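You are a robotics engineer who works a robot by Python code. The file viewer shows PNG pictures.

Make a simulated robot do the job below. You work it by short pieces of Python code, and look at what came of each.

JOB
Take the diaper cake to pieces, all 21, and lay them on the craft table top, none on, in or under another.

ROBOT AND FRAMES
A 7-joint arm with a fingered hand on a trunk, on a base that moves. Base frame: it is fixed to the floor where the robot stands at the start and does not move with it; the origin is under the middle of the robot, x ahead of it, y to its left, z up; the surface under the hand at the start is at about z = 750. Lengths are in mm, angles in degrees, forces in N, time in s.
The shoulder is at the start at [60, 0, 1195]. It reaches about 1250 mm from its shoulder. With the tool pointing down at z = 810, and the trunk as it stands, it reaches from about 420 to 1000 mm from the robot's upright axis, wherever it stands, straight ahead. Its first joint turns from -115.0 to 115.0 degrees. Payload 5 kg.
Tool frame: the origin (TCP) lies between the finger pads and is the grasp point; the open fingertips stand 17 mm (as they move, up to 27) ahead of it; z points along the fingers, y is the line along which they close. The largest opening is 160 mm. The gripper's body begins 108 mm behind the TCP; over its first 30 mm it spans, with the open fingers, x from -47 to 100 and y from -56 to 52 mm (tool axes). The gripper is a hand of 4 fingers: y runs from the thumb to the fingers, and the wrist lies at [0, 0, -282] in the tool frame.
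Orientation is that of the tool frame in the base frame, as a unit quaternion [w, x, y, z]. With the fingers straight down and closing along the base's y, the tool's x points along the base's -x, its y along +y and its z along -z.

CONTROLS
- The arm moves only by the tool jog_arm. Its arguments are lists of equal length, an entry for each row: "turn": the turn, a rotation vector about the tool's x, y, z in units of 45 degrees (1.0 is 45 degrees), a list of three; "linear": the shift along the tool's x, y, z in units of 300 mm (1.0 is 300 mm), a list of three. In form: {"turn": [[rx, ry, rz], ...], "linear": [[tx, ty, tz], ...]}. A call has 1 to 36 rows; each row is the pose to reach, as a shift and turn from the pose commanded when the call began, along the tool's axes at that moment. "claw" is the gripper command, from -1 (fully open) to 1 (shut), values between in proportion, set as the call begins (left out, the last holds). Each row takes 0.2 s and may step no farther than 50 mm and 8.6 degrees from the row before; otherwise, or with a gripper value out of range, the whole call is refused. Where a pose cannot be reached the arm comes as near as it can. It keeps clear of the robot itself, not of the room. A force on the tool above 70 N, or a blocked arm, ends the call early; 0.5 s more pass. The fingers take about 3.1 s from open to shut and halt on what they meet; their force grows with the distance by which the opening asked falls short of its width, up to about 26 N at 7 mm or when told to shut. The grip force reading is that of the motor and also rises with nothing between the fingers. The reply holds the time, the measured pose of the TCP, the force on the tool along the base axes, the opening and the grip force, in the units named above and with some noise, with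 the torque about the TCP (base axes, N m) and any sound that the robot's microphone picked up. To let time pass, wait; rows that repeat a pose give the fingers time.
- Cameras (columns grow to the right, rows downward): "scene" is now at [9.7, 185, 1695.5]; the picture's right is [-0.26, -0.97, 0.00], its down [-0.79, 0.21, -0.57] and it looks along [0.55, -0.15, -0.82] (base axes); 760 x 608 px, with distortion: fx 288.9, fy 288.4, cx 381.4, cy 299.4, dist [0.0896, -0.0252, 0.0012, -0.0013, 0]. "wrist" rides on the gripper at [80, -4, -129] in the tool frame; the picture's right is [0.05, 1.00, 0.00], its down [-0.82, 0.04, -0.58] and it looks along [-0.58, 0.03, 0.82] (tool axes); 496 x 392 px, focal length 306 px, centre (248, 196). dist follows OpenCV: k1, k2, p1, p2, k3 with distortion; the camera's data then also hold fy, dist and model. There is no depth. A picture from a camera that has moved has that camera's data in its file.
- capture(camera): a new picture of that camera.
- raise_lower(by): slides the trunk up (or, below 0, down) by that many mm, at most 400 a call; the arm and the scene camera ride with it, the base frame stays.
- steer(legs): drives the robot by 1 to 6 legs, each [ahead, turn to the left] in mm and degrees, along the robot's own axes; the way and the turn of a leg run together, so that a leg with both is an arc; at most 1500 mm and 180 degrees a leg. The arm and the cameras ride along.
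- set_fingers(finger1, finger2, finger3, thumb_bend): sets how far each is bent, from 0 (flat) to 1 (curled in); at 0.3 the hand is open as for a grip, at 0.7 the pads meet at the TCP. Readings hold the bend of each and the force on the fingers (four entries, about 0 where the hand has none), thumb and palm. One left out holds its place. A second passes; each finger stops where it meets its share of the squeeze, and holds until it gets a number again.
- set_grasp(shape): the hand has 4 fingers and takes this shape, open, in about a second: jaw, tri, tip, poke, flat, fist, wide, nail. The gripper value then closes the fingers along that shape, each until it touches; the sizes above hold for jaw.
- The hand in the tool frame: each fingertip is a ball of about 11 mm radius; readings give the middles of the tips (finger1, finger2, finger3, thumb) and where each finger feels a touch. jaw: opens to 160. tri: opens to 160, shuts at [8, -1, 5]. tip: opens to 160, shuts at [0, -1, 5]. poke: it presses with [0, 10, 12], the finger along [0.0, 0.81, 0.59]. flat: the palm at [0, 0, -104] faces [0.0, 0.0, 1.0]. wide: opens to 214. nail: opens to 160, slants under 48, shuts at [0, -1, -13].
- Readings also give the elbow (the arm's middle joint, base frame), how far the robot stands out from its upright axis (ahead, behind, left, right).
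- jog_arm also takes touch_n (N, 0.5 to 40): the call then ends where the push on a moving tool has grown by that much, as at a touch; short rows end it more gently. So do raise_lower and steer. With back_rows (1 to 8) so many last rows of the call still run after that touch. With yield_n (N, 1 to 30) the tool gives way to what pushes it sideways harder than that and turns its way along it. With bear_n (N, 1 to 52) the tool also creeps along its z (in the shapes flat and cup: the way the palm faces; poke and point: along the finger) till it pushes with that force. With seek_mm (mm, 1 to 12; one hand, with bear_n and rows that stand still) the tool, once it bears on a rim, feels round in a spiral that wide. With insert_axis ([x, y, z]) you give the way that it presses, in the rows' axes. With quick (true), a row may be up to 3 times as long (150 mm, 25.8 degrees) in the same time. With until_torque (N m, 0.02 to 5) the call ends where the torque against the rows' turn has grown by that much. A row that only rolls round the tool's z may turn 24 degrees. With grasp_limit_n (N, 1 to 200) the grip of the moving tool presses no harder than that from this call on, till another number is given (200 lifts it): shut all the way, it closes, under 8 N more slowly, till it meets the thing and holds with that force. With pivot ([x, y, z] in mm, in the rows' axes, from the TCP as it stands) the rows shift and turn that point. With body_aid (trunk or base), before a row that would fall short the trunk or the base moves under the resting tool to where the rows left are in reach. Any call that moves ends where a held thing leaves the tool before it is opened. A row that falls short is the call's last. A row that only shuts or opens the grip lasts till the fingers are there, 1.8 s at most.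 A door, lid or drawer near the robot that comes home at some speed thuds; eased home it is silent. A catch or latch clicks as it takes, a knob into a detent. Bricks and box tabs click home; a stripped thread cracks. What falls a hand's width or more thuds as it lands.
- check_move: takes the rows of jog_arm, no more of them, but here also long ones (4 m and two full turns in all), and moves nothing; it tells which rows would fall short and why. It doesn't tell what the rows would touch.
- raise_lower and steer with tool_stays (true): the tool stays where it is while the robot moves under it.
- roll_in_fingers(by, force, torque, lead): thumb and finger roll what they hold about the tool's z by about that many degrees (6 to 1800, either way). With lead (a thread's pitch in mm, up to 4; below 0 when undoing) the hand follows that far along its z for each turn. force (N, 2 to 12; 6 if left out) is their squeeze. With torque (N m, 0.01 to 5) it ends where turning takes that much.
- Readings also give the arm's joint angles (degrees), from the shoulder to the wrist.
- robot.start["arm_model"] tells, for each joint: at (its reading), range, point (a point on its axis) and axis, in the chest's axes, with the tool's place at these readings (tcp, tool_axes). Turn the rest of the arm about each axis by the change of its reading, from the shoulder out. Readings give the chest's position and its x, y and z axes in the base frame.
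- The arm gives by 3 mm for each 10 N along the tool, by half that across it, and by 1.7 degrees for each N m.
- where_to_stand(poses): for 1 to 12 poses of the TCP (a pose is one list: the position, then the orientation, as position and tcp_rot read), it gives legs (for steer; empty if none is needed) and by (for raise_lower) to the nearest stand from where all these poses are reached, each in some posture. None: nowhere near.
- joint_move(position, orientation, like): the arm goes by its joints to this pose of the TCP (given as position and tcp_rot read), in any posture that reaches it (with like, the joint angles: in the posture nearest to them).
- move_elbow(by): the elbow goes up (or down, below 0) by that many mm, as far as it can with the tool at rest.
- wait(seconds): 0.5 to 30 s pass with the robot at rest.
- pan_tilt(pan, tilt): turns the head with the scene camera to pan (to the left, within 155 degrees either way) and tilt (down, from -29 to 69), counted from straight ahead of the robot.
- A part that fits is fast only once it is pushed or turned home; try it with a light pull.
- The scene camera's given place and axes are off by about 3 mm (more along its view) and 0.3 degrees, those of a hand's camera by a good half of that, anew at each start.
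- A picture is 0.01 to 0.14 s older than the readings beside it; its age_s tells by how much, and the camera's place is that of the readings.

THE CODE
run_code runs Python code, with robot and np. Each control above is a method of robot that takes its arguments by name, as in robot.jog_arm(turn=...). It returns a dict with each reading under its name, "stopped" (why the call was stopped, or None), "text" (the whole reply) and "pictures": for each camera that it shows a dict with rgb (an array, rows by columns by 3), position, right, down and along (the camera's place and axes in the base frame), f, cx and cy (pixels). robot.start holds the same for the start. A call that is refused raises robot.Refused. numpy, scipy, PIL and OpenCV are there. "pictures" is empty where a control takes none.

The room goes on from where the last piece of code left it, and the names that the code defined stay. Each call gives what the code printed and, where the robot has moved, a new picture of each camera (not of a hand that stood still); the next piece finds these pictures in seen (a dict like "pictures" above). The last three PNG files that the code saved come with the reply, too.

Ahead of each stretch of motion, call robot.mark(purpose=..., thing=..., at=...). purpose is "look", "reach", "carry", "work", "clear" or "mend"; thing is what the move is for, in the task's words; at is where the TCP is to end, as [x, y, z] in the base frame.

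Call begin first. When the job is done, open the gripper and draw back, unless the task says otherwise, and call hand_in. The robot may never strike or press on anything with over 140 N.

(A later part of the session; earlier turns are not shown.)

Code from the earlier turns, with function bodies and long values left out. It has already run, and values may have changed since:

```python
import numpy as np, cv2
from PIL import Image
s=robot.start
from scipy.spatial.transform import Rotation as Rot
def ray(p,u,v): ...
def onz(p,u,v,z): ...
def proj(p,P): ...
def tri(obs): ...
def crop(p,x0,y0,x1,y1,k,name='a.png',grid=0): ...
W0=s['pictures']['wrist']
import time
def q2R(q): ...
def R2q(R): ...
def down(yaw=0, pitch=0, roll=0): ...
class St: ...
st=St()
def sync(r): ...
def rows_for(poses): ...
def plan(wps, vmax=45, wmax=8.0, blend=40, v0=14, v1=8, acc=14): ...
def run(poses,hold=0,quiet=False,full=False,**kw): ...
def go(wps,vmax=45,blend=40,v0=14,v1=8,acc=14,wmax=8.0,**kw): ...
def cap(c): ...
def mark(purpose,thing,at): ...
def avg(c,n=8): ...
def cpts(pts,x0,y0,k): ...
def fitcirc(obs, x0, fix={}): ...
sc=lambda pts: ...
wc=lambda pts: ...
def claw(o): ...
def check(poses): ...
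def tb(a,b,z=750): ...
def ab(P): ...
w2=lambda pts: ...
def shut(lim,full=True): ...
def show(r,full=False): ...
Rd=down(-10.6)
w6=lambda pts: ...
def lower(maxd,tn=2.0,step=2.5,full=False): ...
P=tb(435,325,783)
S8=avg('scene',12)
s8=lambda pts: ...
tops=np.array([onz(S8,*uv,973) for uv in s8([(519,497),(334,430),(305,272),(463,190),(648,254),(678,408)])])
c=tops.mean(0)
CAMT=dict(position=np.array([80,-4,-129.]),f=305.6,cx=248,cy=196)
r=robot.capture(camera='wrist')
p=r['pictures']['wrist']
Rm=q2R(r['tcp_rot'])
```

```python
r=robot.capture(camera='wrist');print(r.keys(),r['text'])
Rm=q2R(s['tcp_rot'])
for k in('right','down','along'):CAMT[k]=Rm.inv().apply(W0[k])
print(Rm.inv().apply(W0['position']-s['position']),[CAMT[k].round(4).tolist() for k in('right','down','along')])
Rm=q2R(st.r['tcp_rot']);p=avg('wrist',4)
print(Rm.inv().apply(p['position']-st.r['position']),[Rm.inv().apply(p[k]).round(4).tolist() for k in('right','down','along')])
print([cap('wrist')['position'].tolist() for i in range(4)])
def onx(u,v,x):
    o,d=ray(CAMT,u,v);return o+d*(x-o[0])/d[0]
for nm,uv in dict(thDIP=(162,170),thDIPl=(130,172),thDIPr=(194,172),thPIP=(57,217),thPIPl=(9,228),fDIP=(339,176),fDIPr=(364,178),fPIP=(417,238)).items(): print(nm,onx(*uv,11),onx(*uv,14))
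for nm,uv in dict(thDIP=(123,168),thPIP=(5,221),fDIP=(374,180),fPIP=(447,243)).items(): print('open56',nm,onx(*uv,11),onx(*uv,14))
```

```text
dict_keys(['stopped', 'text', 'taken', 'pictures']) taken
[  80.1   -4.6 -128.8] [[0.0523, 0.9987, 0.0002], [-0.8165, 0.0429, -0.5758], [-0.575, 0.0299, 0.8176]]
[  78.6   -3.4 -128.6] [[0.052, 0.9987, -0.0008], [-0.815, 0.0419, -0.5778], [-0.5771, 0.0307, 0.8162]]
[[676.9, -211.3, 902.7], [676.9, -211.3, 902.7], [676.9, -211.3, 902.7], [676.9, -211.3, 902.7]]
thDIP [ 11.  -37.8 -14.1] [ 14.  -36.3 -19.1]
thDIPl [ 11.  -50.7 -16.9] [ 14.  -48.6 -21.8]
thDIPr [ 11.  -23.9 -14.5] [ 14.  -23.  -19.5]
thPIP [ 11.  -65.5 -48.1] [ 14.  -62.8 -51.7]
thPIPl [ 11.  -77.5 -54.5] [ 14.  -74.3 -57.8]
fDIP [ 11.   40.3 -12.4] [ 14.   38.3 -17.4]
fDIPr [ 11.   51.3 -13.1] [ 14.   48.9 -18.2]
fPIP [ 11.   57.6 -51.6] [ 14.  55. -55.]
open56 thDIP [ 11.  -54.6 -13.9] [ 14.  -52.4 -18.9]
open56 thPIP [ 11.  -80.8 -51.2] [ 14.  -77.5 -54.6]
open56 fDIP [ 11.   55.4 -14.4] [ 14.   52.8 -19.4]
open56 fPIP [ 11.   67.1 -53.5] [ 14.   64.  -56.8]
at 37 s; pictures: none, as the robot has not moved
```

```python
print(np.degrees((st.R*Rd.inv()).as_rotvec()).round(2).tolist())
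# keep the commanded orientation through touch stops
dd=np.array([210,-151,-274.]);ee=np.array([-2.3,1.6,-2.5]);dth=np.cross(dd,ee)/dd.dot(dd);print(np.degrees(dth).round(2).tolist())
st.R=Rot.from_rotvec(dth)*Rd
MC=np.stack([CAMT[k] for k in('right','down','along')],1);CAMP=np.array([79.7,-4.0,-128.8])
def toolpose(p):
    R=Rot.from_matrix(np.stack([p[k] for k in('right','down','along')],1)@MC.T)
    return p['position']-R.apply(CAMP),R
def run(poses,hold=0,quiet=False,full=False,**kw):
    poses=list(poses)+[poses[-1]]*hold
    while poses:
        ch,poses=poses[:36],poses[36:]
        tr,li=rows_for(ch)
        r=robot.jog_arm(turn=tr,linear=li,**kw);st.r=r
        m=np.array(r['position']);err=np.linalg.norm(m-ch[-1][0])
        if r['stopped'] or err>10:
            turned=np.degrees((st.R.inv()*ch[-1][1]).magnitude())>0.5
            st.p=m
            if turned: st.R=q2R(r['tcp_rot'])
            if not r['stopped']: print('SHORT',err,r['text'][:300])
            break
        st.p=np.array(ch[-1][0],float);st.R=ch[-1][1]
    if not quiet: show(r,full)
    return r
def settle():
    time.sleep(0.3);p=cap('wrist');P,R=toolpose(p)
    print('settled',P,'off',P-st.p,'rot off',np.degrees((R*st.R.inv()).as_rotvec()).round(2).tolist());return P,R
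def Rpsi(psi): return down(psi-90)
def u2(a): return np.array([np.cos(np.radians(a)),np.sin(np.radians(a))])
mark('clear','top disc',st.p+[0,0,60])
r=run([(st.p,st.R)],claw=claw(42))
C=np.array([546,-72.])
q=C+(45.5+13)*u2(110)
P=np.r_[q,1035]
mark('reach','first diaper roll of the upper tier',np.r_[q,960])
r=go([([750,-220,1000],down(-20)),([660,-130,1085],down(-42)),(np.r_[q,1075],Rpsi(20)),(P,Rpsi(20))],blend=70,claw=claw(56))
settle()
W9=avg('wrist');S9=avg('scene')
crop(W9,120,60,380,300,4,'b.png')
```

```text
[-0.21, 0.25, 0.05]
[0.33, 0.47, -0.0]
t 38.6 pos [754.1, -222.8, 773.5] F [-0.4, -0.6, 0.2] M [0.01, -0.02, -0.03] open 38.9 grip 0.0 stop None ['mean force: [0.08, -0.02, 0.94]']
t 42.2 pos [527.1, -16.7, 1034.4] F [0.3, -0.9, 0.4] M [0.01, 0.02, 0.03] open 55.7 grip 0.0 stop None []
settled [ 525.5  -15.6 1035.8] off [-0.5  1.4  0.8] rot off [-0.28, -0.09, 0.08]
at 42 s; pictures: scene, wrist, b.png
```

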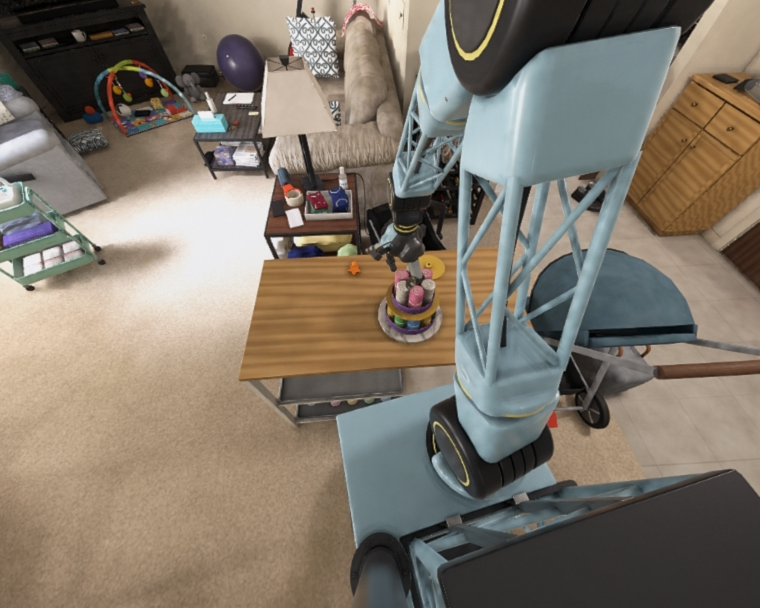

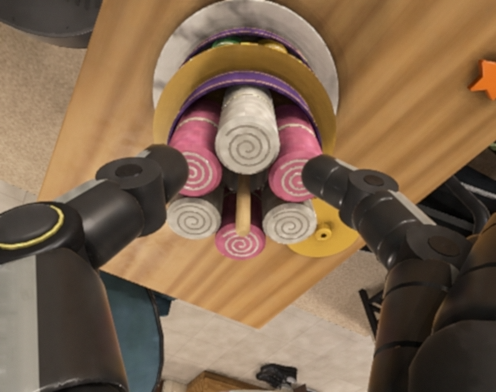

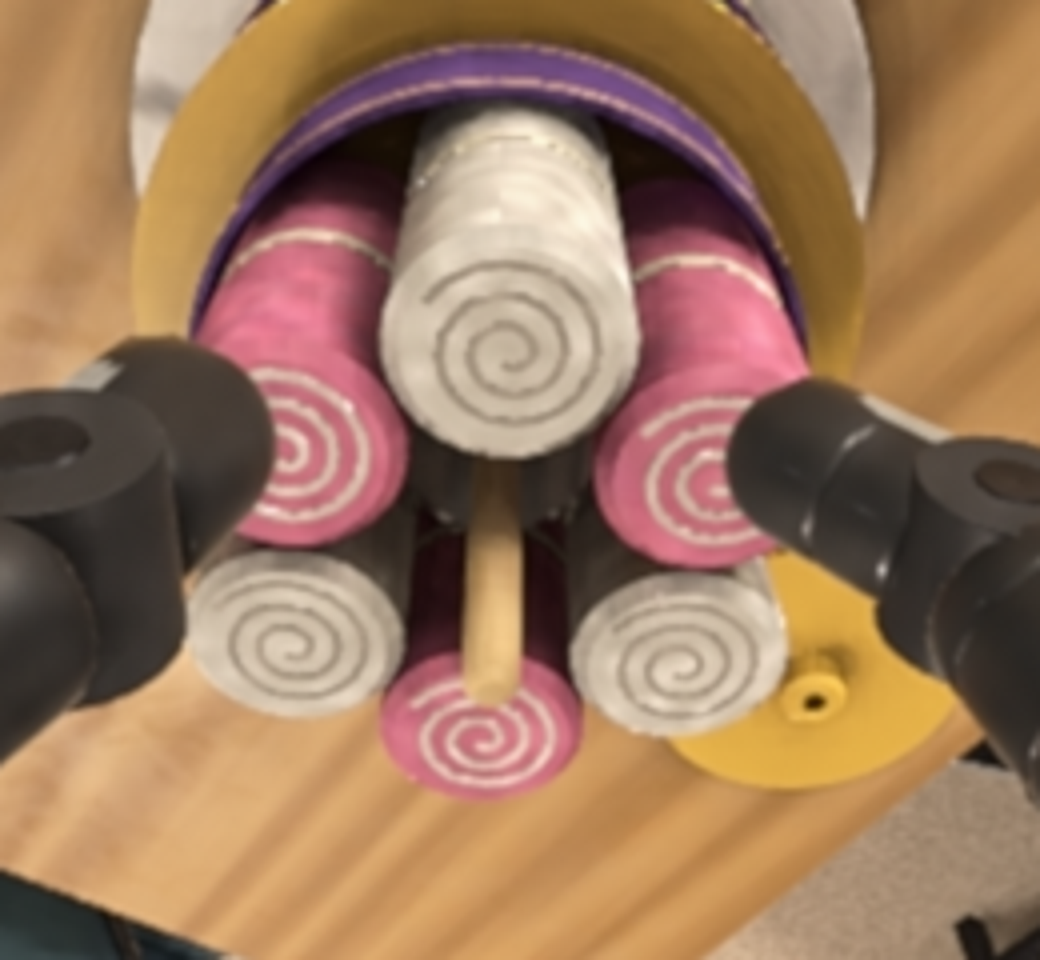

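```python
w9=lambda pts:cpts(pts,120,60,4)
uvw=w9([(288,453),(511,350),(712,482),(680,665),(482,738),(293,645)])
uvs=s8([(519,497),(334,430),(305,272),(463,190),(648,254),(678,408)])
for a,b in zip(uvw,uvs): print(tri([(W9,*a),(S8,*b)]))
tops=np.array([onz(W9,*uv,973.5) for uv in uvw]);c=tops.mean(0);print(c);print(np.c_[tops[:,:2],np.hypot(*(tops[:,:2]-c[:2]).T),np.degrees(np.arctan2(*(tops[:,:2]-c[:2]).T[::-1]))])
print(fitcirc([(W9,w9([(381,338),(641,340),(510,459),(420,425),(600,425)]))],[530,-30,968,22],{2:968}))
for z in (1000,1004,1008):print(onz(W9,*w9([(492,688)])[0],z))
print('mid',fitcirc([(W9,w9([(131,290),(865,290),(190,100),(800,90),(270,5),(715,5)]))],[546,-72,869,93],{2:869}))
for z in (869,875):print('ring bottom',fitcirc([(W9,w9([(500,41),(350,82),(650,82),(250,185),(750,185)]))],[546,-72,z,75],{2:z}))
for z in (885,890,895,900):print('ring top inner',fitcirc([(W9,w9([(500,102),(350,140),(650,147),(250,225),(750,235)]))],[546,-72,z,75],{2:z}))
```

```text
(array([501.3, -61.3, 974.9]), [array([-0.1, -1.9]), array([ 0.3, -0.3])])
(array([530.7, -27.8, 973.1]), [array([ 0.1, -1.7]), array([ 0.3, -0.2])])
(array([571.3, -33.2, 981. ]), [array([-0.3, -2.7]), array([ 0.4, -0.5])])
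(array([587.4, -76.1, 978.5]), [array([-0.6, -1.5]), array([ 0.1, -0.4])])
(array([ 559.2, -111.8,  976.8]), [array([-0.6, -1.5]), array([ 0.1, -0.4])])
(array([ 515.1, -103.2,  976.2]), [array([-0.3, -1.7]), array([ 0.2, -0.4])])
[546.2 -72.7 973.5]
[[ 501.9  -63.7   45.3  168.6]
 [ 531.1  -28.8   46.4  109.1]
 [ 575.8  -39.    44.8   48.8]
 [ 591.1  -81.    45.6  -10.5]
 [ 561.5 -116.3   46.2  -70.7]
 [ 516.2 -107.1   45.7 -131.1]]
(array([531.9, -30.9, 968. ,  22.9]), np.float64(0.1))
[ 549.1  -79.8 1000. ]
[ 547.7  -76.4 1004. ]
[ 546.4  -73.  1008. ]
mid (array([546.6, -74.2, 869. ,  95.5]), np.float64(0.58))
ring bottom (array([546.8, -72.9, 869. ,  72.8]), np.float64(0.06))
ring bottom (array([545.7, -70.2, 875. ,  71.4]), np.float64(0.05))
ring top inner (array([550.5, -83.8, 885. ,  74.6]), np.float64(0.37))
ring top inner (array([549.5, -81.2, 890. ,  73.3]), np.float64(0.37))
ring top inner (array([548.5, -78.7, 895. ,  72. ]), np.float64(0.36))
ring top inner (array([547.5, -76.2, 900. ,  70.6]), np.float64(0.35))
at 42 s; pictures: none, as the robot has not moved
```

```python
RR=22.7
def spheres(o):
    S=[(0,o/2+10,6,10.5),(0,o/2+19,-4,11),(0,o/2+27.5,-13.5,14),(0,39+.4*o,-33,13),(0,50+.3*o,-52,17),
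       (0,-o/2-12.5,4,12.5),(0,-o/2-19,-5,13),(0,-o/2-26,-14,16.5),(0,-40-.5*o,-32,16),(0,-53-.5*o,-50,20)]
    for x in(30,-30): S+=[(x,100,2,11),(x,113,-5,11),(x,126,-15,11),(x,88,-22,13),(x,100,-35,13),(x,70,-55,16)]
    for x in(-35,0,35):
        for y in(-40,0,40): S+=[(x,y,-119,16),(x,y,-150,17)]
    S+=[(80,-4,-129,22)]
    return np.array(S,float)
def clear(P,R,os_,obs,up=60):
    m=1e9
    for o in os_:
        S=spheres(o);X=P+R.apply(S[:,:3])
        for (x,y,r,zt) in obs:
            dr=np.hypot(X[:,0]-x,X[:,1]-y)-r;dz=X[:,2]-zt
            d=np.where((dr>0)&(dz>0),np.hypot(dr,dz),np.maximum(dr,dz))-S[:,3]
            m=min(m,d.min())
    return m
up=[tuple(t[:2]) for t in tops]   # 0:169, 1:109, 2:49, 3:-10, 4:-71, 5:-131
DOW=(546.2,-72.8,6,1008)
R1=Rpsi(19)
G=np.r_[np.array(up[1])+13*u2(109),965]-R1.apply([0,-1.2,0])
print(clear(G,R1,(52,44,38),[(x,y,RR,974) for i,(x,y) in enumerate(up) if i!=1]+[DOW]))
P,_=settle();st.p=P
mark('reach','first diaper roll of the upper tier',G)
r=go([(G,R1)],vmax=20,v1=4,acc=7,claw=claw(54),full=True)
settle()
```

```text
-1.516762275328773
settled [ 525.5  -15.6 1035.8] off [-0.5  1.4  0.8] rot off [-0.28, -0.09, 0.08]
t 43.9 pos [527.8, -16.7, 964.8] F [0.2, 0.4, 0.3] M [-0.01, 0.02, 0.01] open 54.1 grip 0.1 stop None []
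   bend [0.01, 0.57, 0.01, 0.56]
   finger forces [0.0, 0.0, 0.1, 0.1, 0.0, 0.1]
   fingertips [[29.7, 124.2, -15.5], [0.2, 36.5, 5.5], [-30.0, 124.7, -14.5], [-0.7, -40.0, 3.3]]
   touch None
   joint angles [-8.3, 22.3, -11.4, 132.0, 9.2, 26.4, -29.7]
settled [529.2 -16.6 963. ] off [ 1.3 -0.5 -2. ] rot off [-0.37, 0.01, -0.06]
at 44 s; pictures: scene, wrist
```

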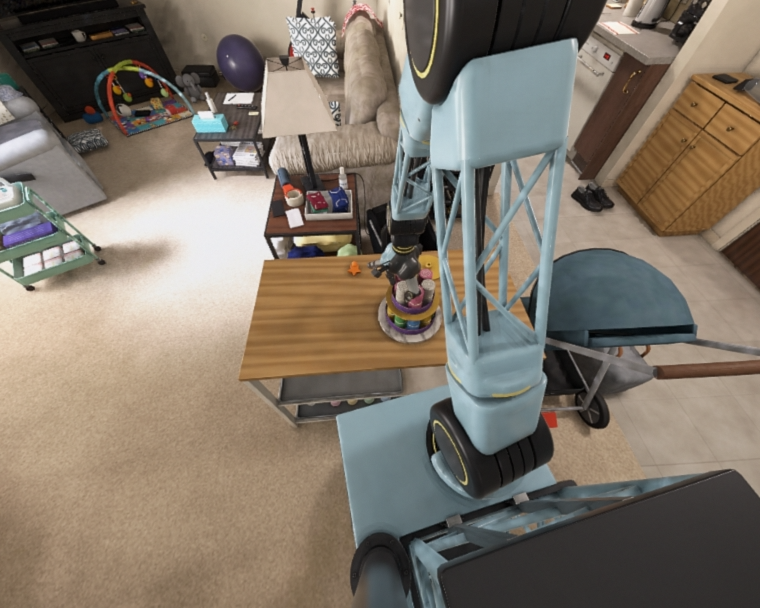

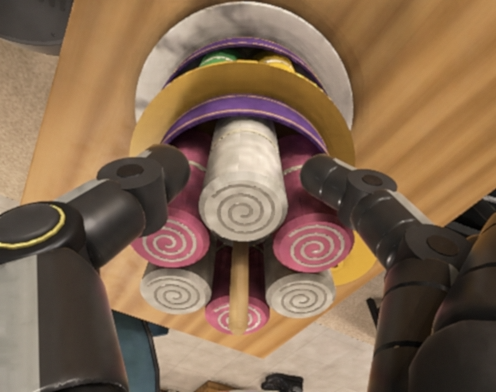

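```python
def toolxy(u,v,z):
    o,d=ray(CAMT,u,v);return o+d*(z-o[2])/d[2]
print(toolxy(242.5,212,-9),toolxy(167,243,-9),toolxy(313,249,-9))
W10=avg('wrist',4)
for a,b in zip(uvw,[(167,243),(242.5,212),(313,249),(302,297),(238,316),(174,294)]): print(tri([(W9,*a),(W10,*b)]))
r=shut(10)
```

```text
[-14.3  -1.8  -9. ] [-37.6 -41.6  -9. ] [-37.9  37.8  -9. ]
(array([502. , -62.7, 975.1]), [array([0.2, 0.1]), array([-0.3, -0.1])])
(array([530.6, -27.2, 977. ]), [array([0.3, 0. ]), array([-0.5, -0.1])])
(array([575.4, -38.3, 974.6]), [array([ 0.2, -0.1]), array([-0.4,  0. ])])
(array([594.1, -84.7, 968.2]), [array([ 0.4, -0.1]), array([-0.6,  0. ])])
(array([ 564.5, -123.2,  965.9]), [array([0.3, 0. ]), array([-0.4, -0.1])])
(array([ 516.6, -110. ,  970.2]), [array([ 0., -0.]), array([-0., -0.])])
t 45.6 pos [527.8, -16.8, 964.8] F [0.0, 0.2, 0.0] M [0.02, -0.05, -0.01] open 32.2 grip 8.3 stop None ['mean force: [0.02, 0.12, 0.2]']
   bend [0.12, 0.62, 0.12, 0.62]
   finger forces [0.1, 6.8, 0.0, 0.1, 5.8, 0.0]
   fingertips [[29.8, 111.5, -5.0], [-0.4, 25.9, 6.1], [-29.5, 112.1, -4.8], [0.5, -28.7, 4.3]]
   touch [None, [-2.4, 17.8, 5.5], None, [-4.9, -20.2, 4.1]]
   joint angles [-8.3, 22.3, -11.4, 132.0, 9.2, 26.4, -29.7]
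at 46 s; pictures: scene, wrist
```

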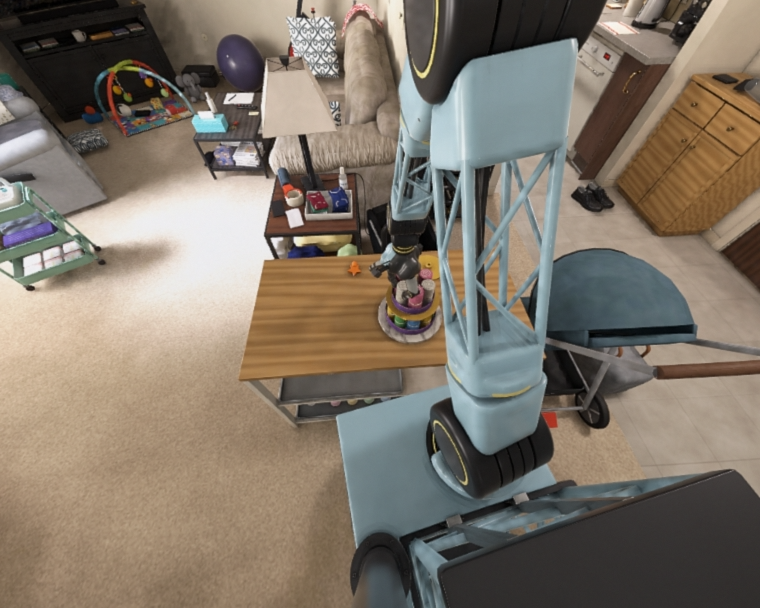

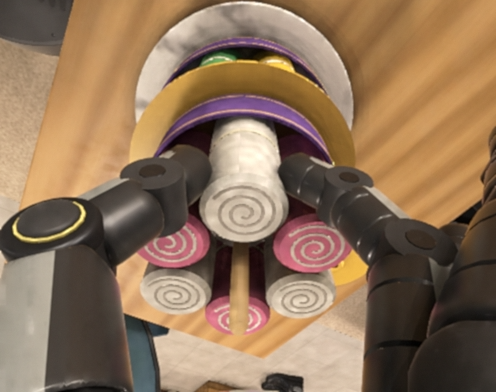

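```python
slots=[tb(a,b) for a in(70,175,280) for b in(950,870,790,710,630)]
mark('carry','first diaper roll of the upper tier',slots[0]+[0,0,94])
r=go([(st.p+[0,0,55],None)],vmax=18,v0=5,v1=10,acc=6,full=True)
S11=avg('scene');crop(S11,370,245,450,335,12,'a.png')
```

```text
t 47.1 pos [528.2, -17.7, 1018.3] F [-0.6, -0.4, -0.1] M [-0.01, 0.02, 0.0] open 32.1 grip 10.1 stop None []
   bend [0.26, 0.62, 0.27, 0.62]
   finger forces [0.0, 8.5, 0.0, 0.1, 7.6, 0.0]
   fingertips [[29.9, 95.2, 5.0], [-0.4, 25.9, 6.1], [-30.6, 94.9, 5.4], [0.5, -28.7, 4.3]]
   touch [None, [-2.9, 17.8, 4.8], None, [-5.1, -20.4, 4.0]]
   joint angles [-9.8, 16.4, -13.1, 130.7, 6.3, 33.4, -27.2]
at 47 s; pictures: scene, wrist, a.png
```

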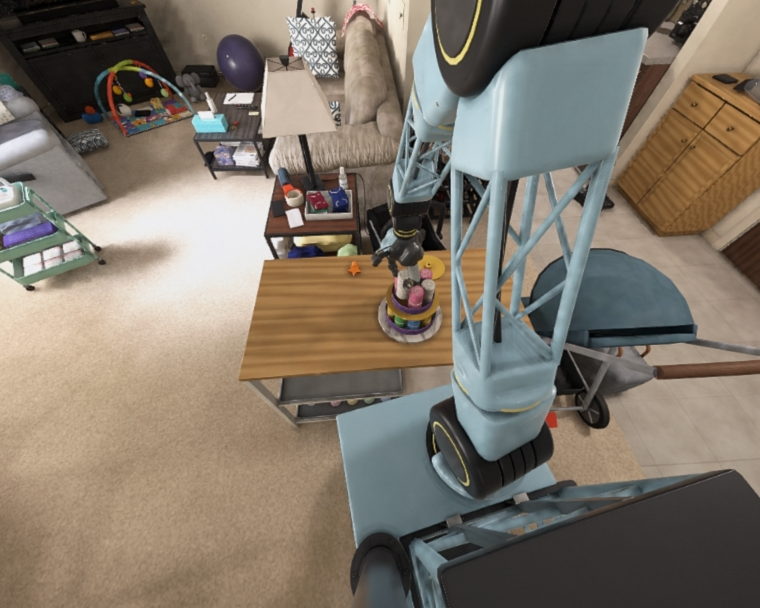

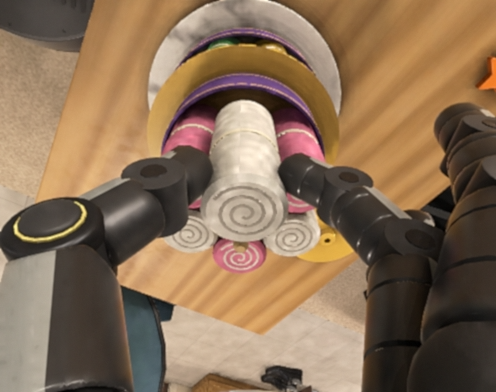

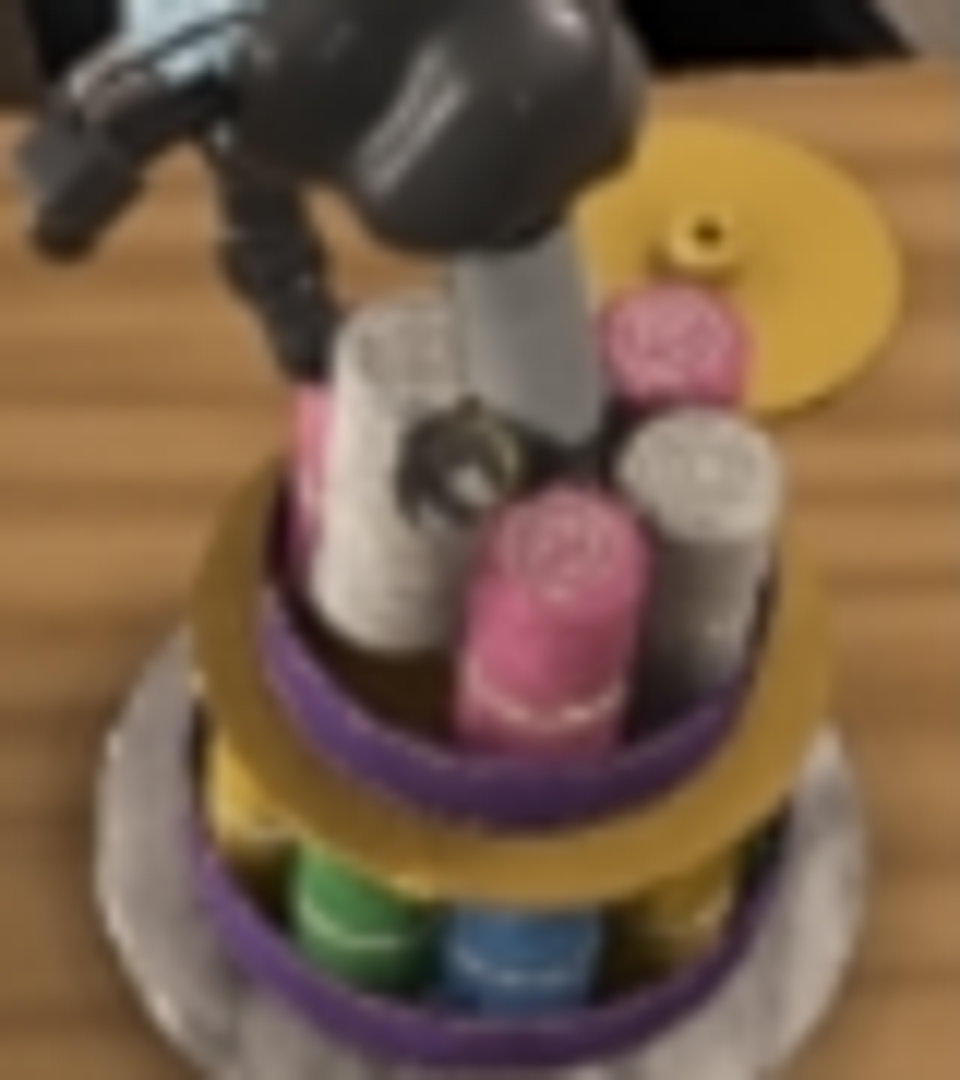

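```python
tp=toolxy(243.5,214,-9);bt=toolxy(241,99,91);print(tp,bt)
tilt=np.degrees(np.arctan2(bt[0]-21.5-tp[0],100));print('tilt',tilt)
Rpl=Rpsi(19)*Rot.from_euler('y',-tilt,degrees=True)
axis=np.array([np.sin(np.radians(tilt)),0,np.cos(np.radians(tilt))])
bot=tp+axis*104
print(Rpl.apply(axis))
P=slots[0]+[0,0,9]-Rpl.apply(bot);print(P)
r=go([(st.p+np.r_[45*u2(109),22],None),(np.r_[P[:2],940],Rpl),(P,Rpl)],vmax=42,blend=60,v0=10,v1=6,acc=10)
r=lower(18,2.0,3,True)
```

```text
[-15.5  -1.3  -9. ] [10.3 -5.4 91. ]
tilt 2.4654048267198085
[-0.  0. -1.]
[510.5 472.2 853.3]
t 51.1 pos [510.9, 470.3, 850.7] F [-0.7, -0.4, 0.3] M [0.01, 0.0, -0.03] open 32.2 grip 10.2 stop None []
t 52.7 pos [511.6, 470.2, 840.0] F [-0.2, -0.6, 0.0] M [-0.02, -0.05, 0.01] open 32.6 grip 10.4 stop stopped in row 5: the force on the tool changed by as much as was asked; the commanded pose now lies on the row's line, as far along as the tool got []
   bend [0.27, 0.63, 0.27, 0.62]
   finger forces [0.0, 8.9, 0.0, 0.0, 7.9, 0.0]
   fingertips [[29.9, 95.2, 5.0], [0.7, 24.6, 5.4], [-30.6, 94.9, 5.4], [0.2, -29.0, 4.3]]
   touch [None, [-2.5, 18.4, 5.5], None, [-4.3, -19.3, 3.3]]
   joint angles [-51.4, 47.2, -5.7, 103.8, 4.0, 30.2, 24.8]
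at 53 s; pictures: scene, wrist
```

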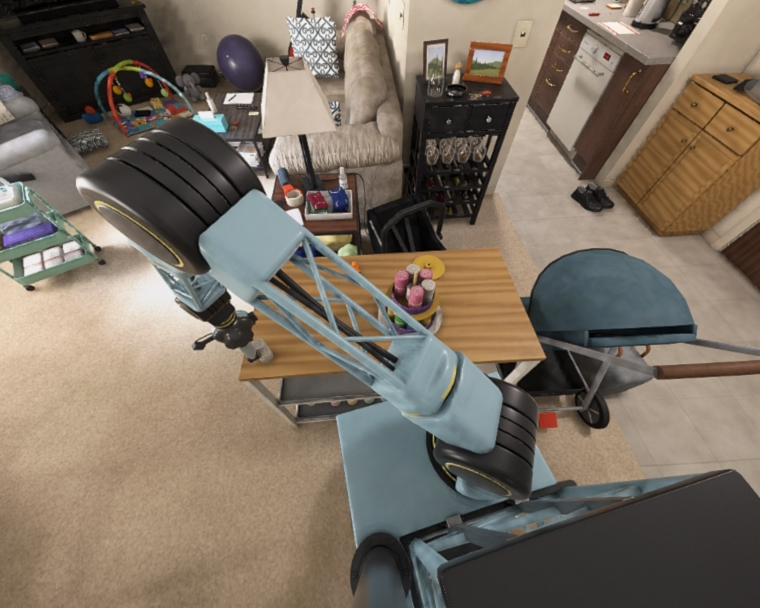

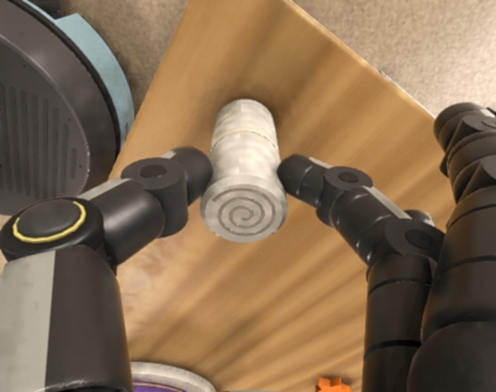

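```python
def scan(xy,zt,obs,zg,psis,os_=(62,46)):
    return {int(ps):round(float(clear(np.r_[xy,zg]-Rpsi(ps).apply([0,-1.2,0]),Rpsi(ps),os_,obs)),0) for ps in psis}
left=[0,2,3,4,5]
for i in (2,0):
    print(i,scan(np.array(up[i]),974,[(x,y,RR,974) for j,(x,y) in enumerate(up) if j in left and j!=i]+[DOW],962,range(-170,171,10)))
for seq in ([2,3,4,5,0],[0,5,4,3,2]):
    rem=list(seq)
    for i in seq:
        rem.remove(i)
        sc_=scan(np.array(up[i]),974,[(*up[j],RR,974) for j in rem]+[DOW],962,range(-170,171,10))
        print(i,{k:v for k,v in sc_.items() if v>=5})
    print()
```

```text
2 {-170: -12.0, -160: -12.0, -150: -18.0, -140: -14.0, -130: -15.0, -120: -16.0, -110: -17.0, -100: -12.0, -90: -18.0, -80: -25.0, -70: -28.0, -60: -25.0, -50: -18.0, -40: -11.0, -30: -4.0, -20: 1.0, -10: 0.0, 0: -8.0, 10: -14.0, 20: -14.0, 30: -13.0, 40: -15.0, 50: -19.0, 60: -13.0, 70: -13.0, 80: -14.0, 90: -20.0, 100: -27.0, 110: -28.0, 120: -27.0, 130: -20.0, 140: -14.0, 150: -7.0, 160: -1.0, 170: -3.0}
0 {-170: -14.0, -160: -14.0, -150: -13.0, -140: -6.0, -130: 3.0, -120: 1.0, -110: -5.0, -100: -12.0, -90: -19.0, -80: -26.0, -70: -28.0, -60: -24.0, -50: -17.0, -40: -12.0, -30: -18.0, -20: -14.0, -10: -15.0, 0: -16.0, 10: -17.0, 20: -12.0, 30: -12.0, 40: -5.0, 50: -3.0, 60: -1.0, 70: -8.0, 80: -14.0, 90: -21.0, 100: -28.0, 110: -28.0, 120: -26.0, 130: -19.0, 140: -14.0, 150: -12.0, 160: -15.0, 170: -20.0}
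2 {}
3 {-70: 8.0, -60: 14.0, -50: 9.0, 110: 6.0, 120: 12.0}
4 {-130: 9.0, -120: 15.0, -110: 9.0, 50: 7.0, 60: 13.0, 70: 13.0, 80: 5.0}
5 {-170: 9.0, -10: 7.0, 0: 13.0, 10: 12.0, 20: 5.0, 170: 9.0}
0 {-150: 11.0, -140: 17.0, -130: 23.0, -120: 29.0, -110: 34.0, -100: 39.0, -90: 34.0, -80: 29.0, -70: 23.0, -60: 18.0, -50: 12.0, -40: 5.0, 20: 7.0, 30: 14.0, 40: 19.0, 50: 25.0, 60: 31.0, 70: 36.0, 80: 38.0, 90: 33.0, 100: 27.0, 110: 22.0, 120: 16.0, 130: 8.0}

0 {}
5 {-90: 10.0, -80: 13.0, -70: 8.0, 100: 11.0, 110: 6.0}
4 {-30: 10.0, -20: 14.0, -10: 8.0, 140: 6.0, 150: 14.0, 160: 12.0, 170: 6.0}
3 {-160: 6.0, -150: 13.0, -140: 11.0, -130: 5.0, 30: 10.0, 40: 13.0, 50: 7.0}
2 {-170: 12.0, -160: 5.0, -100: 7.0, -90: 13.0, -80: 19.0, -70: 25.0, -60: 30.0, -50: 36.0, -40: 37.0, -30: 32.0, -20: 27.0, -10: 21.0, 0: 16.0, 10: 8.0, 90: 10.0, 100: 17.0, 110: 23.0, 120: 28.0, 130: 34.0, 140: 39.0, 150: 34.0, 160: 29.0, 170: 23.0}
at 53 s; pictures: none, as the robot has not moved
```

```python
placed=[(*slots[0][:2],RR,852)]
def release(thing,o=62):
    mark('clear',thing,st.p+[0,0,50])
    return run([(st.p,st.R)],claw=claw(o),quiet=True)
def gpose(xy,psi,zg,off=0):
    R=Rpsi(psi);return np.r_[xy,zg]-R.apply([off,-1.2,0]),R
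def slerp(A,B,f): return A*Rot.from_rotvec(f*(A.inv()*B).as_rotvec())
def approach(G,R,thing,zc=1050,zp=1020,o=62):
    mark('reach',thing,G)
    a=st.p+[0,0,70];b=np.r_[G[:2],zc]
    d=np.linalg.norm((b-a)[:2]);f=max(0.3,1-150/d)
    m=np.r_[(a+(b-a)*f)[:2],zc]
    return go([(a,None),(m,slerp(st.R,R,min(1,f+0.2))),(b,R),(np.r_[G[:2],zp],R)],blend=45,vmax=46,v0=14,v1=8,claw=claw(o))
def overlay(p,circs,name='b.png',box=(100,40,400,320),k=3):
    x0,y0,x1,y1=box
    im=np.array(Image.fromarray(p['rgb'][y0:y1,x0:x1]).resize(((x1-x0)*k,(y1-y0)*k),Image.BICUBIC))
    t=np.linspace(0,2*np.pi,25)[:-1]
    for (x,y,r,z) in circs:
        uv=proj(p,np.r_[np.c_[x+r*np.cos(t),y+r*np.sin(t),np.full(24,z)],[[x,y,z]]])
        for u,v in uv: cv2.circle(im,(int(round((u-x0)*k)),int(round((v-y0)*k))),2,(0,255,255),-1)
    Image.fromarray(im).save(name)
G,R=gpose(up[2],-20,965,-4)
print([round(clear(*gpose(up[2],-20,965,o),(56,44),[(*up[j],RR,974) for j in(0,3,4,5)]+[DOW]),1) for o in(-6,-4,0,4,6)])
```

```text
[np.float64(7.3), np.float64(5.3), np.float64(1.3), np.float64(-2.7), np.float64(-4.6)]
at 53 s; pictures: none, as the robot has not moved
```

```python
r=release('first diaper roll',58);show(r)
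r=approach(G,R,'second diaper roll of the upper tier',o=58)
Wp=avg('wrist',4);overlay(Wp,[(*up[j],19,974) for j in(0,2,3,4,5)])
Sp=avg('scene',4);crop(Sp,230,240,470,400,4,'a.png')
```

```text
t 54.4 pos [511.6, 470.2, 839.9] F [-0.1, -0.3, 0.0] M [0.01, 0.01, 0.01] open 57.4 grip 0.2 stop None ['mean force: [-0.11, 0.04, 0.21]']
t 58.3 pos [578.4, -35.6, 1021.8] F [0.0, 0.1, -0.4] M [0.01, 0.03, 0.0] open 57.8 grip 0.0 stop None []
at 58 s; pictures: scene, wrist, b.png, a.png
```

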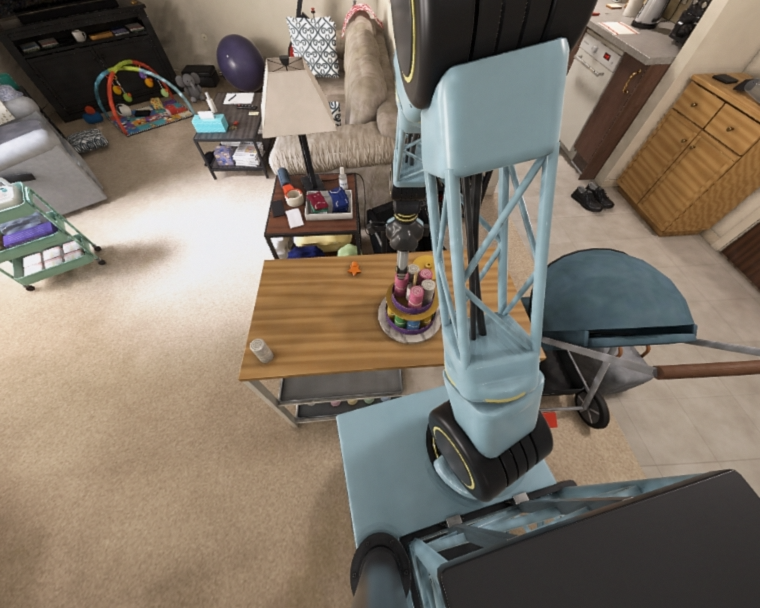

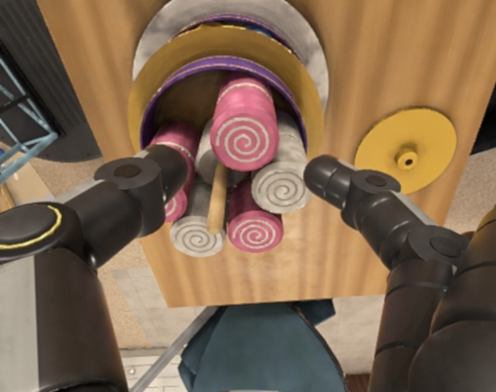

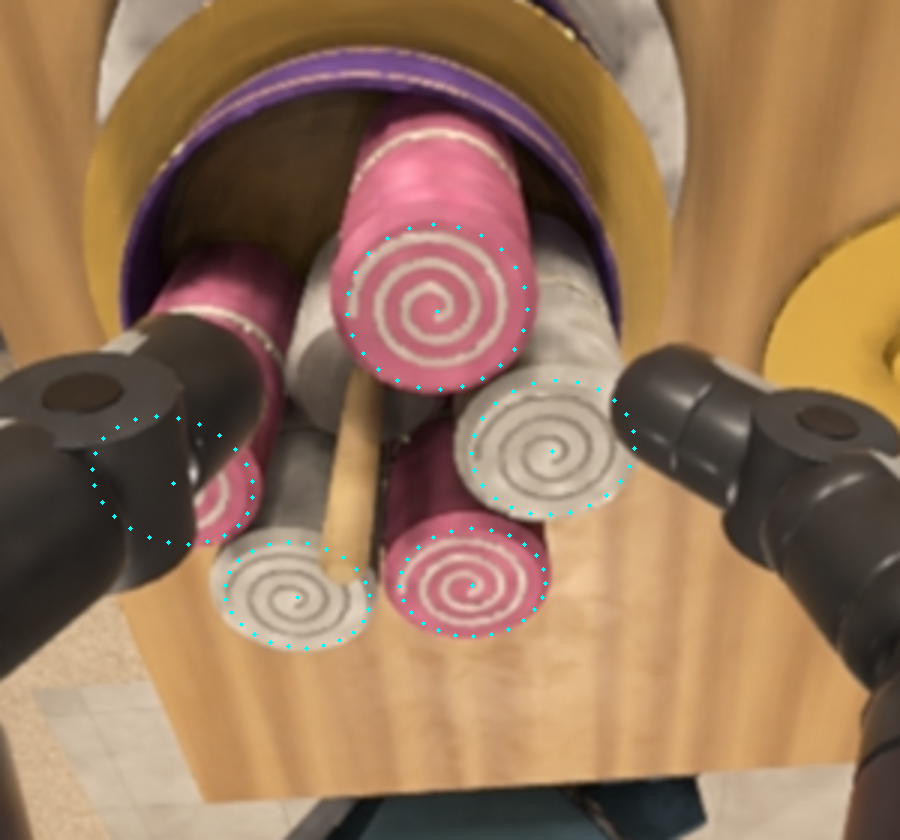

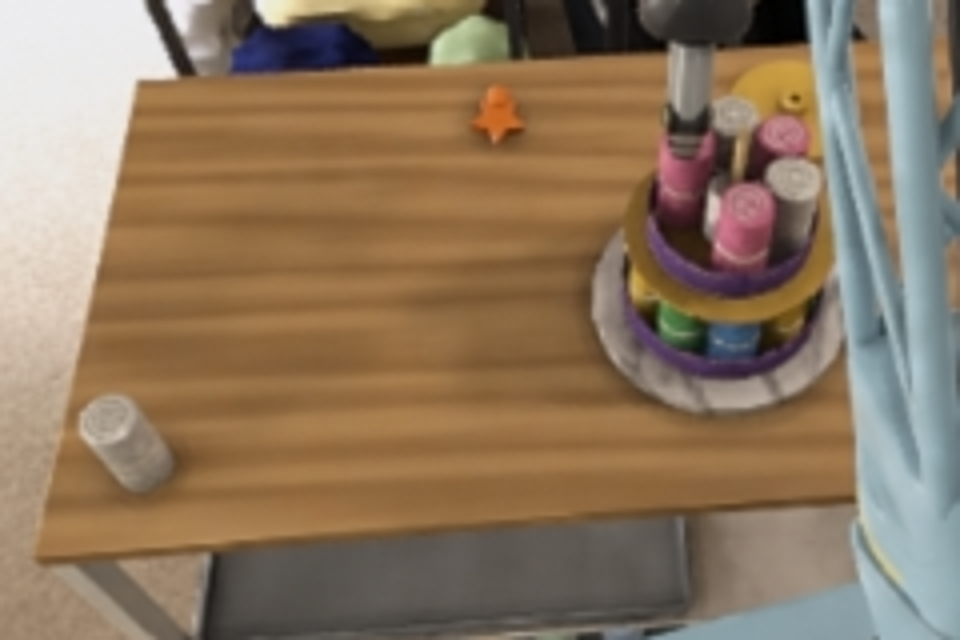

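```python
def grab(G,R,thing,lim=10,lo=34,hi=49):
    mark('reach',thing,G)
    st.p=0.4*st.p+0.6*toolpose(cap('wrist'))[0]
    r=go([(G,R)],vmax=24,v0=12,v1=5,acc=8,quiet=True)
    if r['stopped'] or max(r['finger forces'])>0.8: print('CONTACT on the way down');show(r,True);return False
    r=run([(st.p,st.R)],claw=1,grasp_limit_n=lim,quiet=True)
    print('grab',r['position'],r['opening'],r['finger forces'],r['touch'])
    return lo<r['opening']<hi
def placepsi(slot,psi0,zg=843,need=12):
    best=None
    for d in range(0,181,5):
        for sg in(1,-1):
            ps=psi0+sg*d
            if abs(ps)>120: continue
            if clear(*gpose(slot[:2],ps,zg),(60,44),placed)>=need: return ps
def carry(slot,psi,thing,zlift,hang=92,off=0,via=None):
    ps=placepsi(slot,psi,750+hang);P,Rp=gpose(slot[:2],ps,750+hang+8,off)
    mark('carry',thing,P-[0,0,8]);print('place psi',ps)
    a=np.r_[st.p[:2],zlift]
    w=[(a,None)]
    if via is not None: w+=[(np.r_[via,zlift],slerp(st.R,Rp,0.3))]
    w+=[(np.r_[P[:2],max(975,P[2]+125)],Rp),(P,Rp)]
    r=go(w,vmax=44,blend=30,v0=7,v1=6,acc=10,quiet=True)
    print('over slot',r['position'],r['opening'],r['finger forces'],r['stopped'])
    if r['stopped'] or not 30<r['opening']<50: return False
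    r=go([(st.p-[0,0,16],None)],vmax=3,v0=3,v1=3,touch_n=2.0)
    if not r['stopped']: return False
    placed.append((*slot[:2],RR,852));return True
def look(circs):
    global Wp,Sp
    Wp=avg('wrist',4);overlay(Wp,circs)
    Sp=avg('scene',4);crop(Sp,230,240,470,400,4,'a.png')
th='second diaper roll of the upper tier'
if grab(G,R,th) and carry(slots[1],-20,th,1050,off=-4):
    release(th,60)
    G,R=gpose(up[3],-60,962)
    approach(G,R,'third diaper roll of the upper tier',o=60)
    look([(*up[j],19,974) for j in(0,3,4,5)])
```

```text
grab [577.7, -36.2, 964.6] 39.2 [0.0, 8.8, 0.0, 0.0, 8.9, 0.0] [None, [-1.0, 21.4, 5.3], None, [-1.3, -22.0, 3.3]]
place psi -20
over slot [503.8, 382.2, 849.1] 39.2 [0.0, 8.7, 0.1, 0.0, 8.6, 0.0] None
t 67.1 pos [501.5, 382.2, 841.4] F [0.4, 0.4, 1.4] M [-0.01, -0.02, 0.04] open 39.1 grip 10.1 stop stopped in row 5: the force on the tool changed by as much as was asked; the commanded pose now lies on the row's line, as far along as the tool got []
t 72.1 pos [591.5, -81.4, 1022.5] F [-0.5, -0.3, -0.6] M [0.0, 0.03, 0.01] open 60.1 grip 0.0 stop None []
at 72 s; pictures: scene, wrist, b.png, a.png
```

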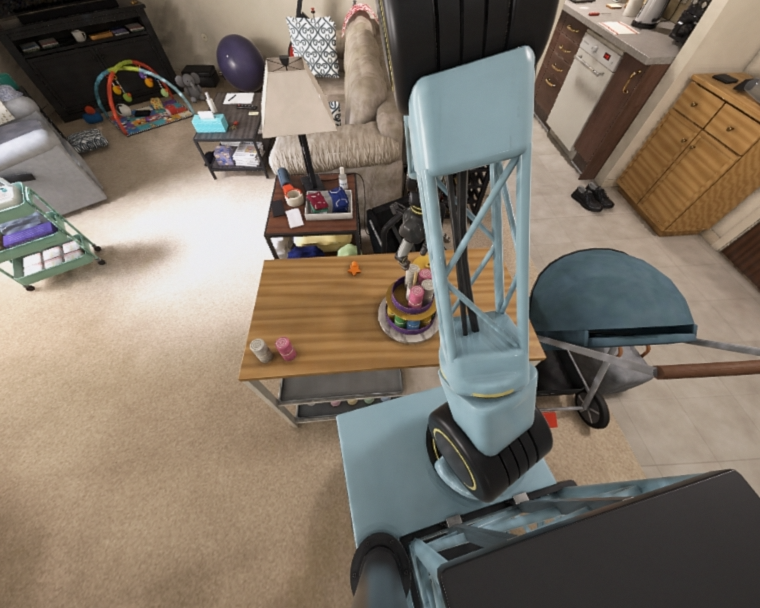

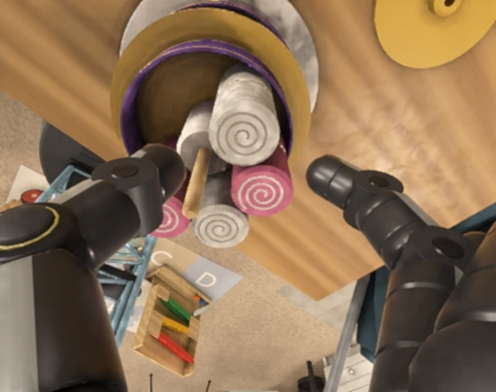

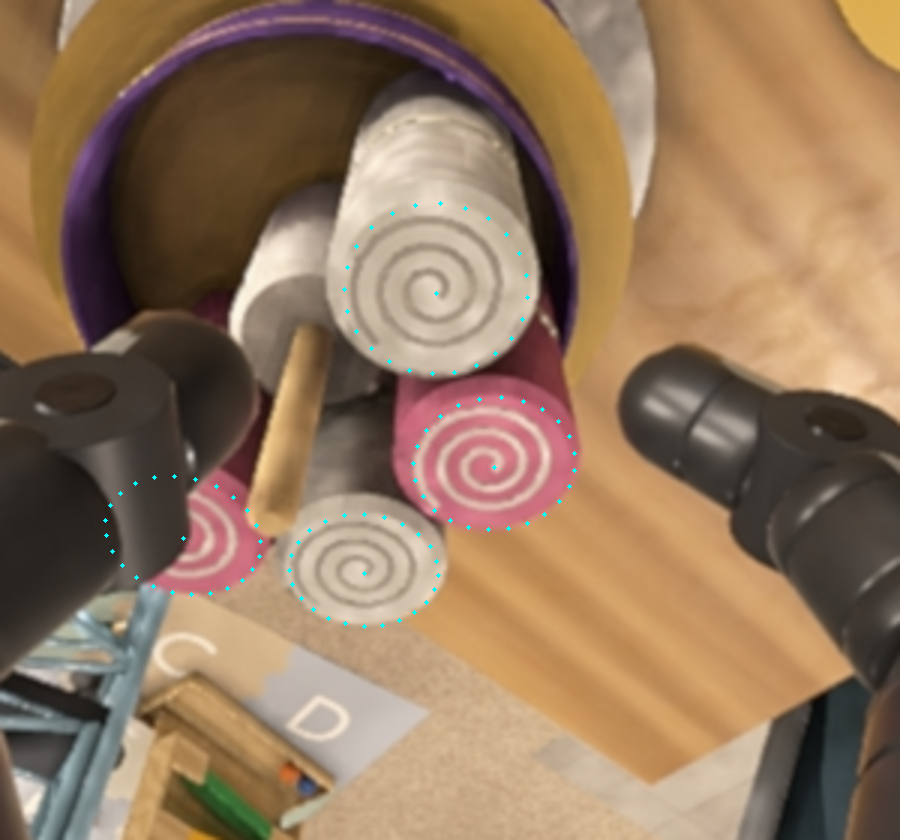

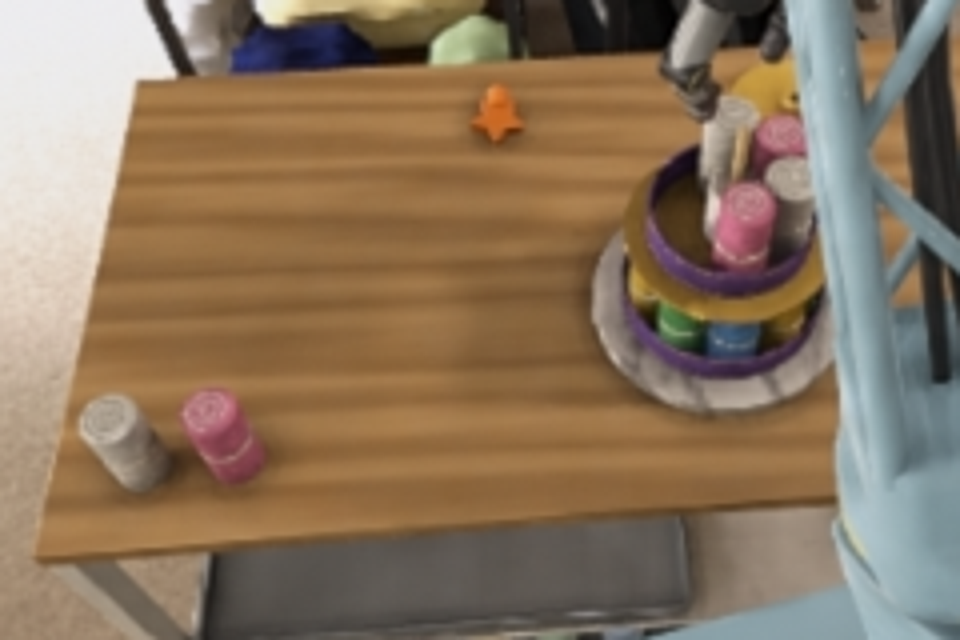

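```python
th='third diaper roll of the upper tier'
if grab(G,R,th) and carry(slots[2],-60,th,1050,hang=89,via=(595,0)):
    release(th,60)
    G,R=gpose(up[4],62,962)
    approach(G,R,'fourth diaper roll of the upper tier',o=60,zc=1055)
    look([(*up[j],19,974) for j in(0,4,5)])
```

```text
grab [592.4, -81.3, 963.3] 40.0 [0.0, 8.2, 0.0, 0.0, 8.4, 0.1] [None, [0.1, 21.9, 6.8], None, [0.2, -22.0, 3.5]]
place psi -60
over slot [485.7, 298.5, 847.3] 40.0 [0.0, 8.2, 0.1, 0.1, 8.1, 0.0] None
t 81.1 pos [484.7, 301.1, 839.3] F [0.2, 0.4, 1.7] M [0.01, -0.01, 0.01] open 40.3 grip 9.9 stop stopped in row 5: the force on the tool changed by as much as was asked; the commanded pose now lies on the row's line, as far along as the tool got []
t 87.4 pos [560.8, -115.7, 1018.4] F [-0.6, 0.3, -0.3] M [-0.01, 0.0, 0.01] open 61.3 grip 0.0 stop None []
at 87 s; pictures: scene, wrist, b.png, a.png
```

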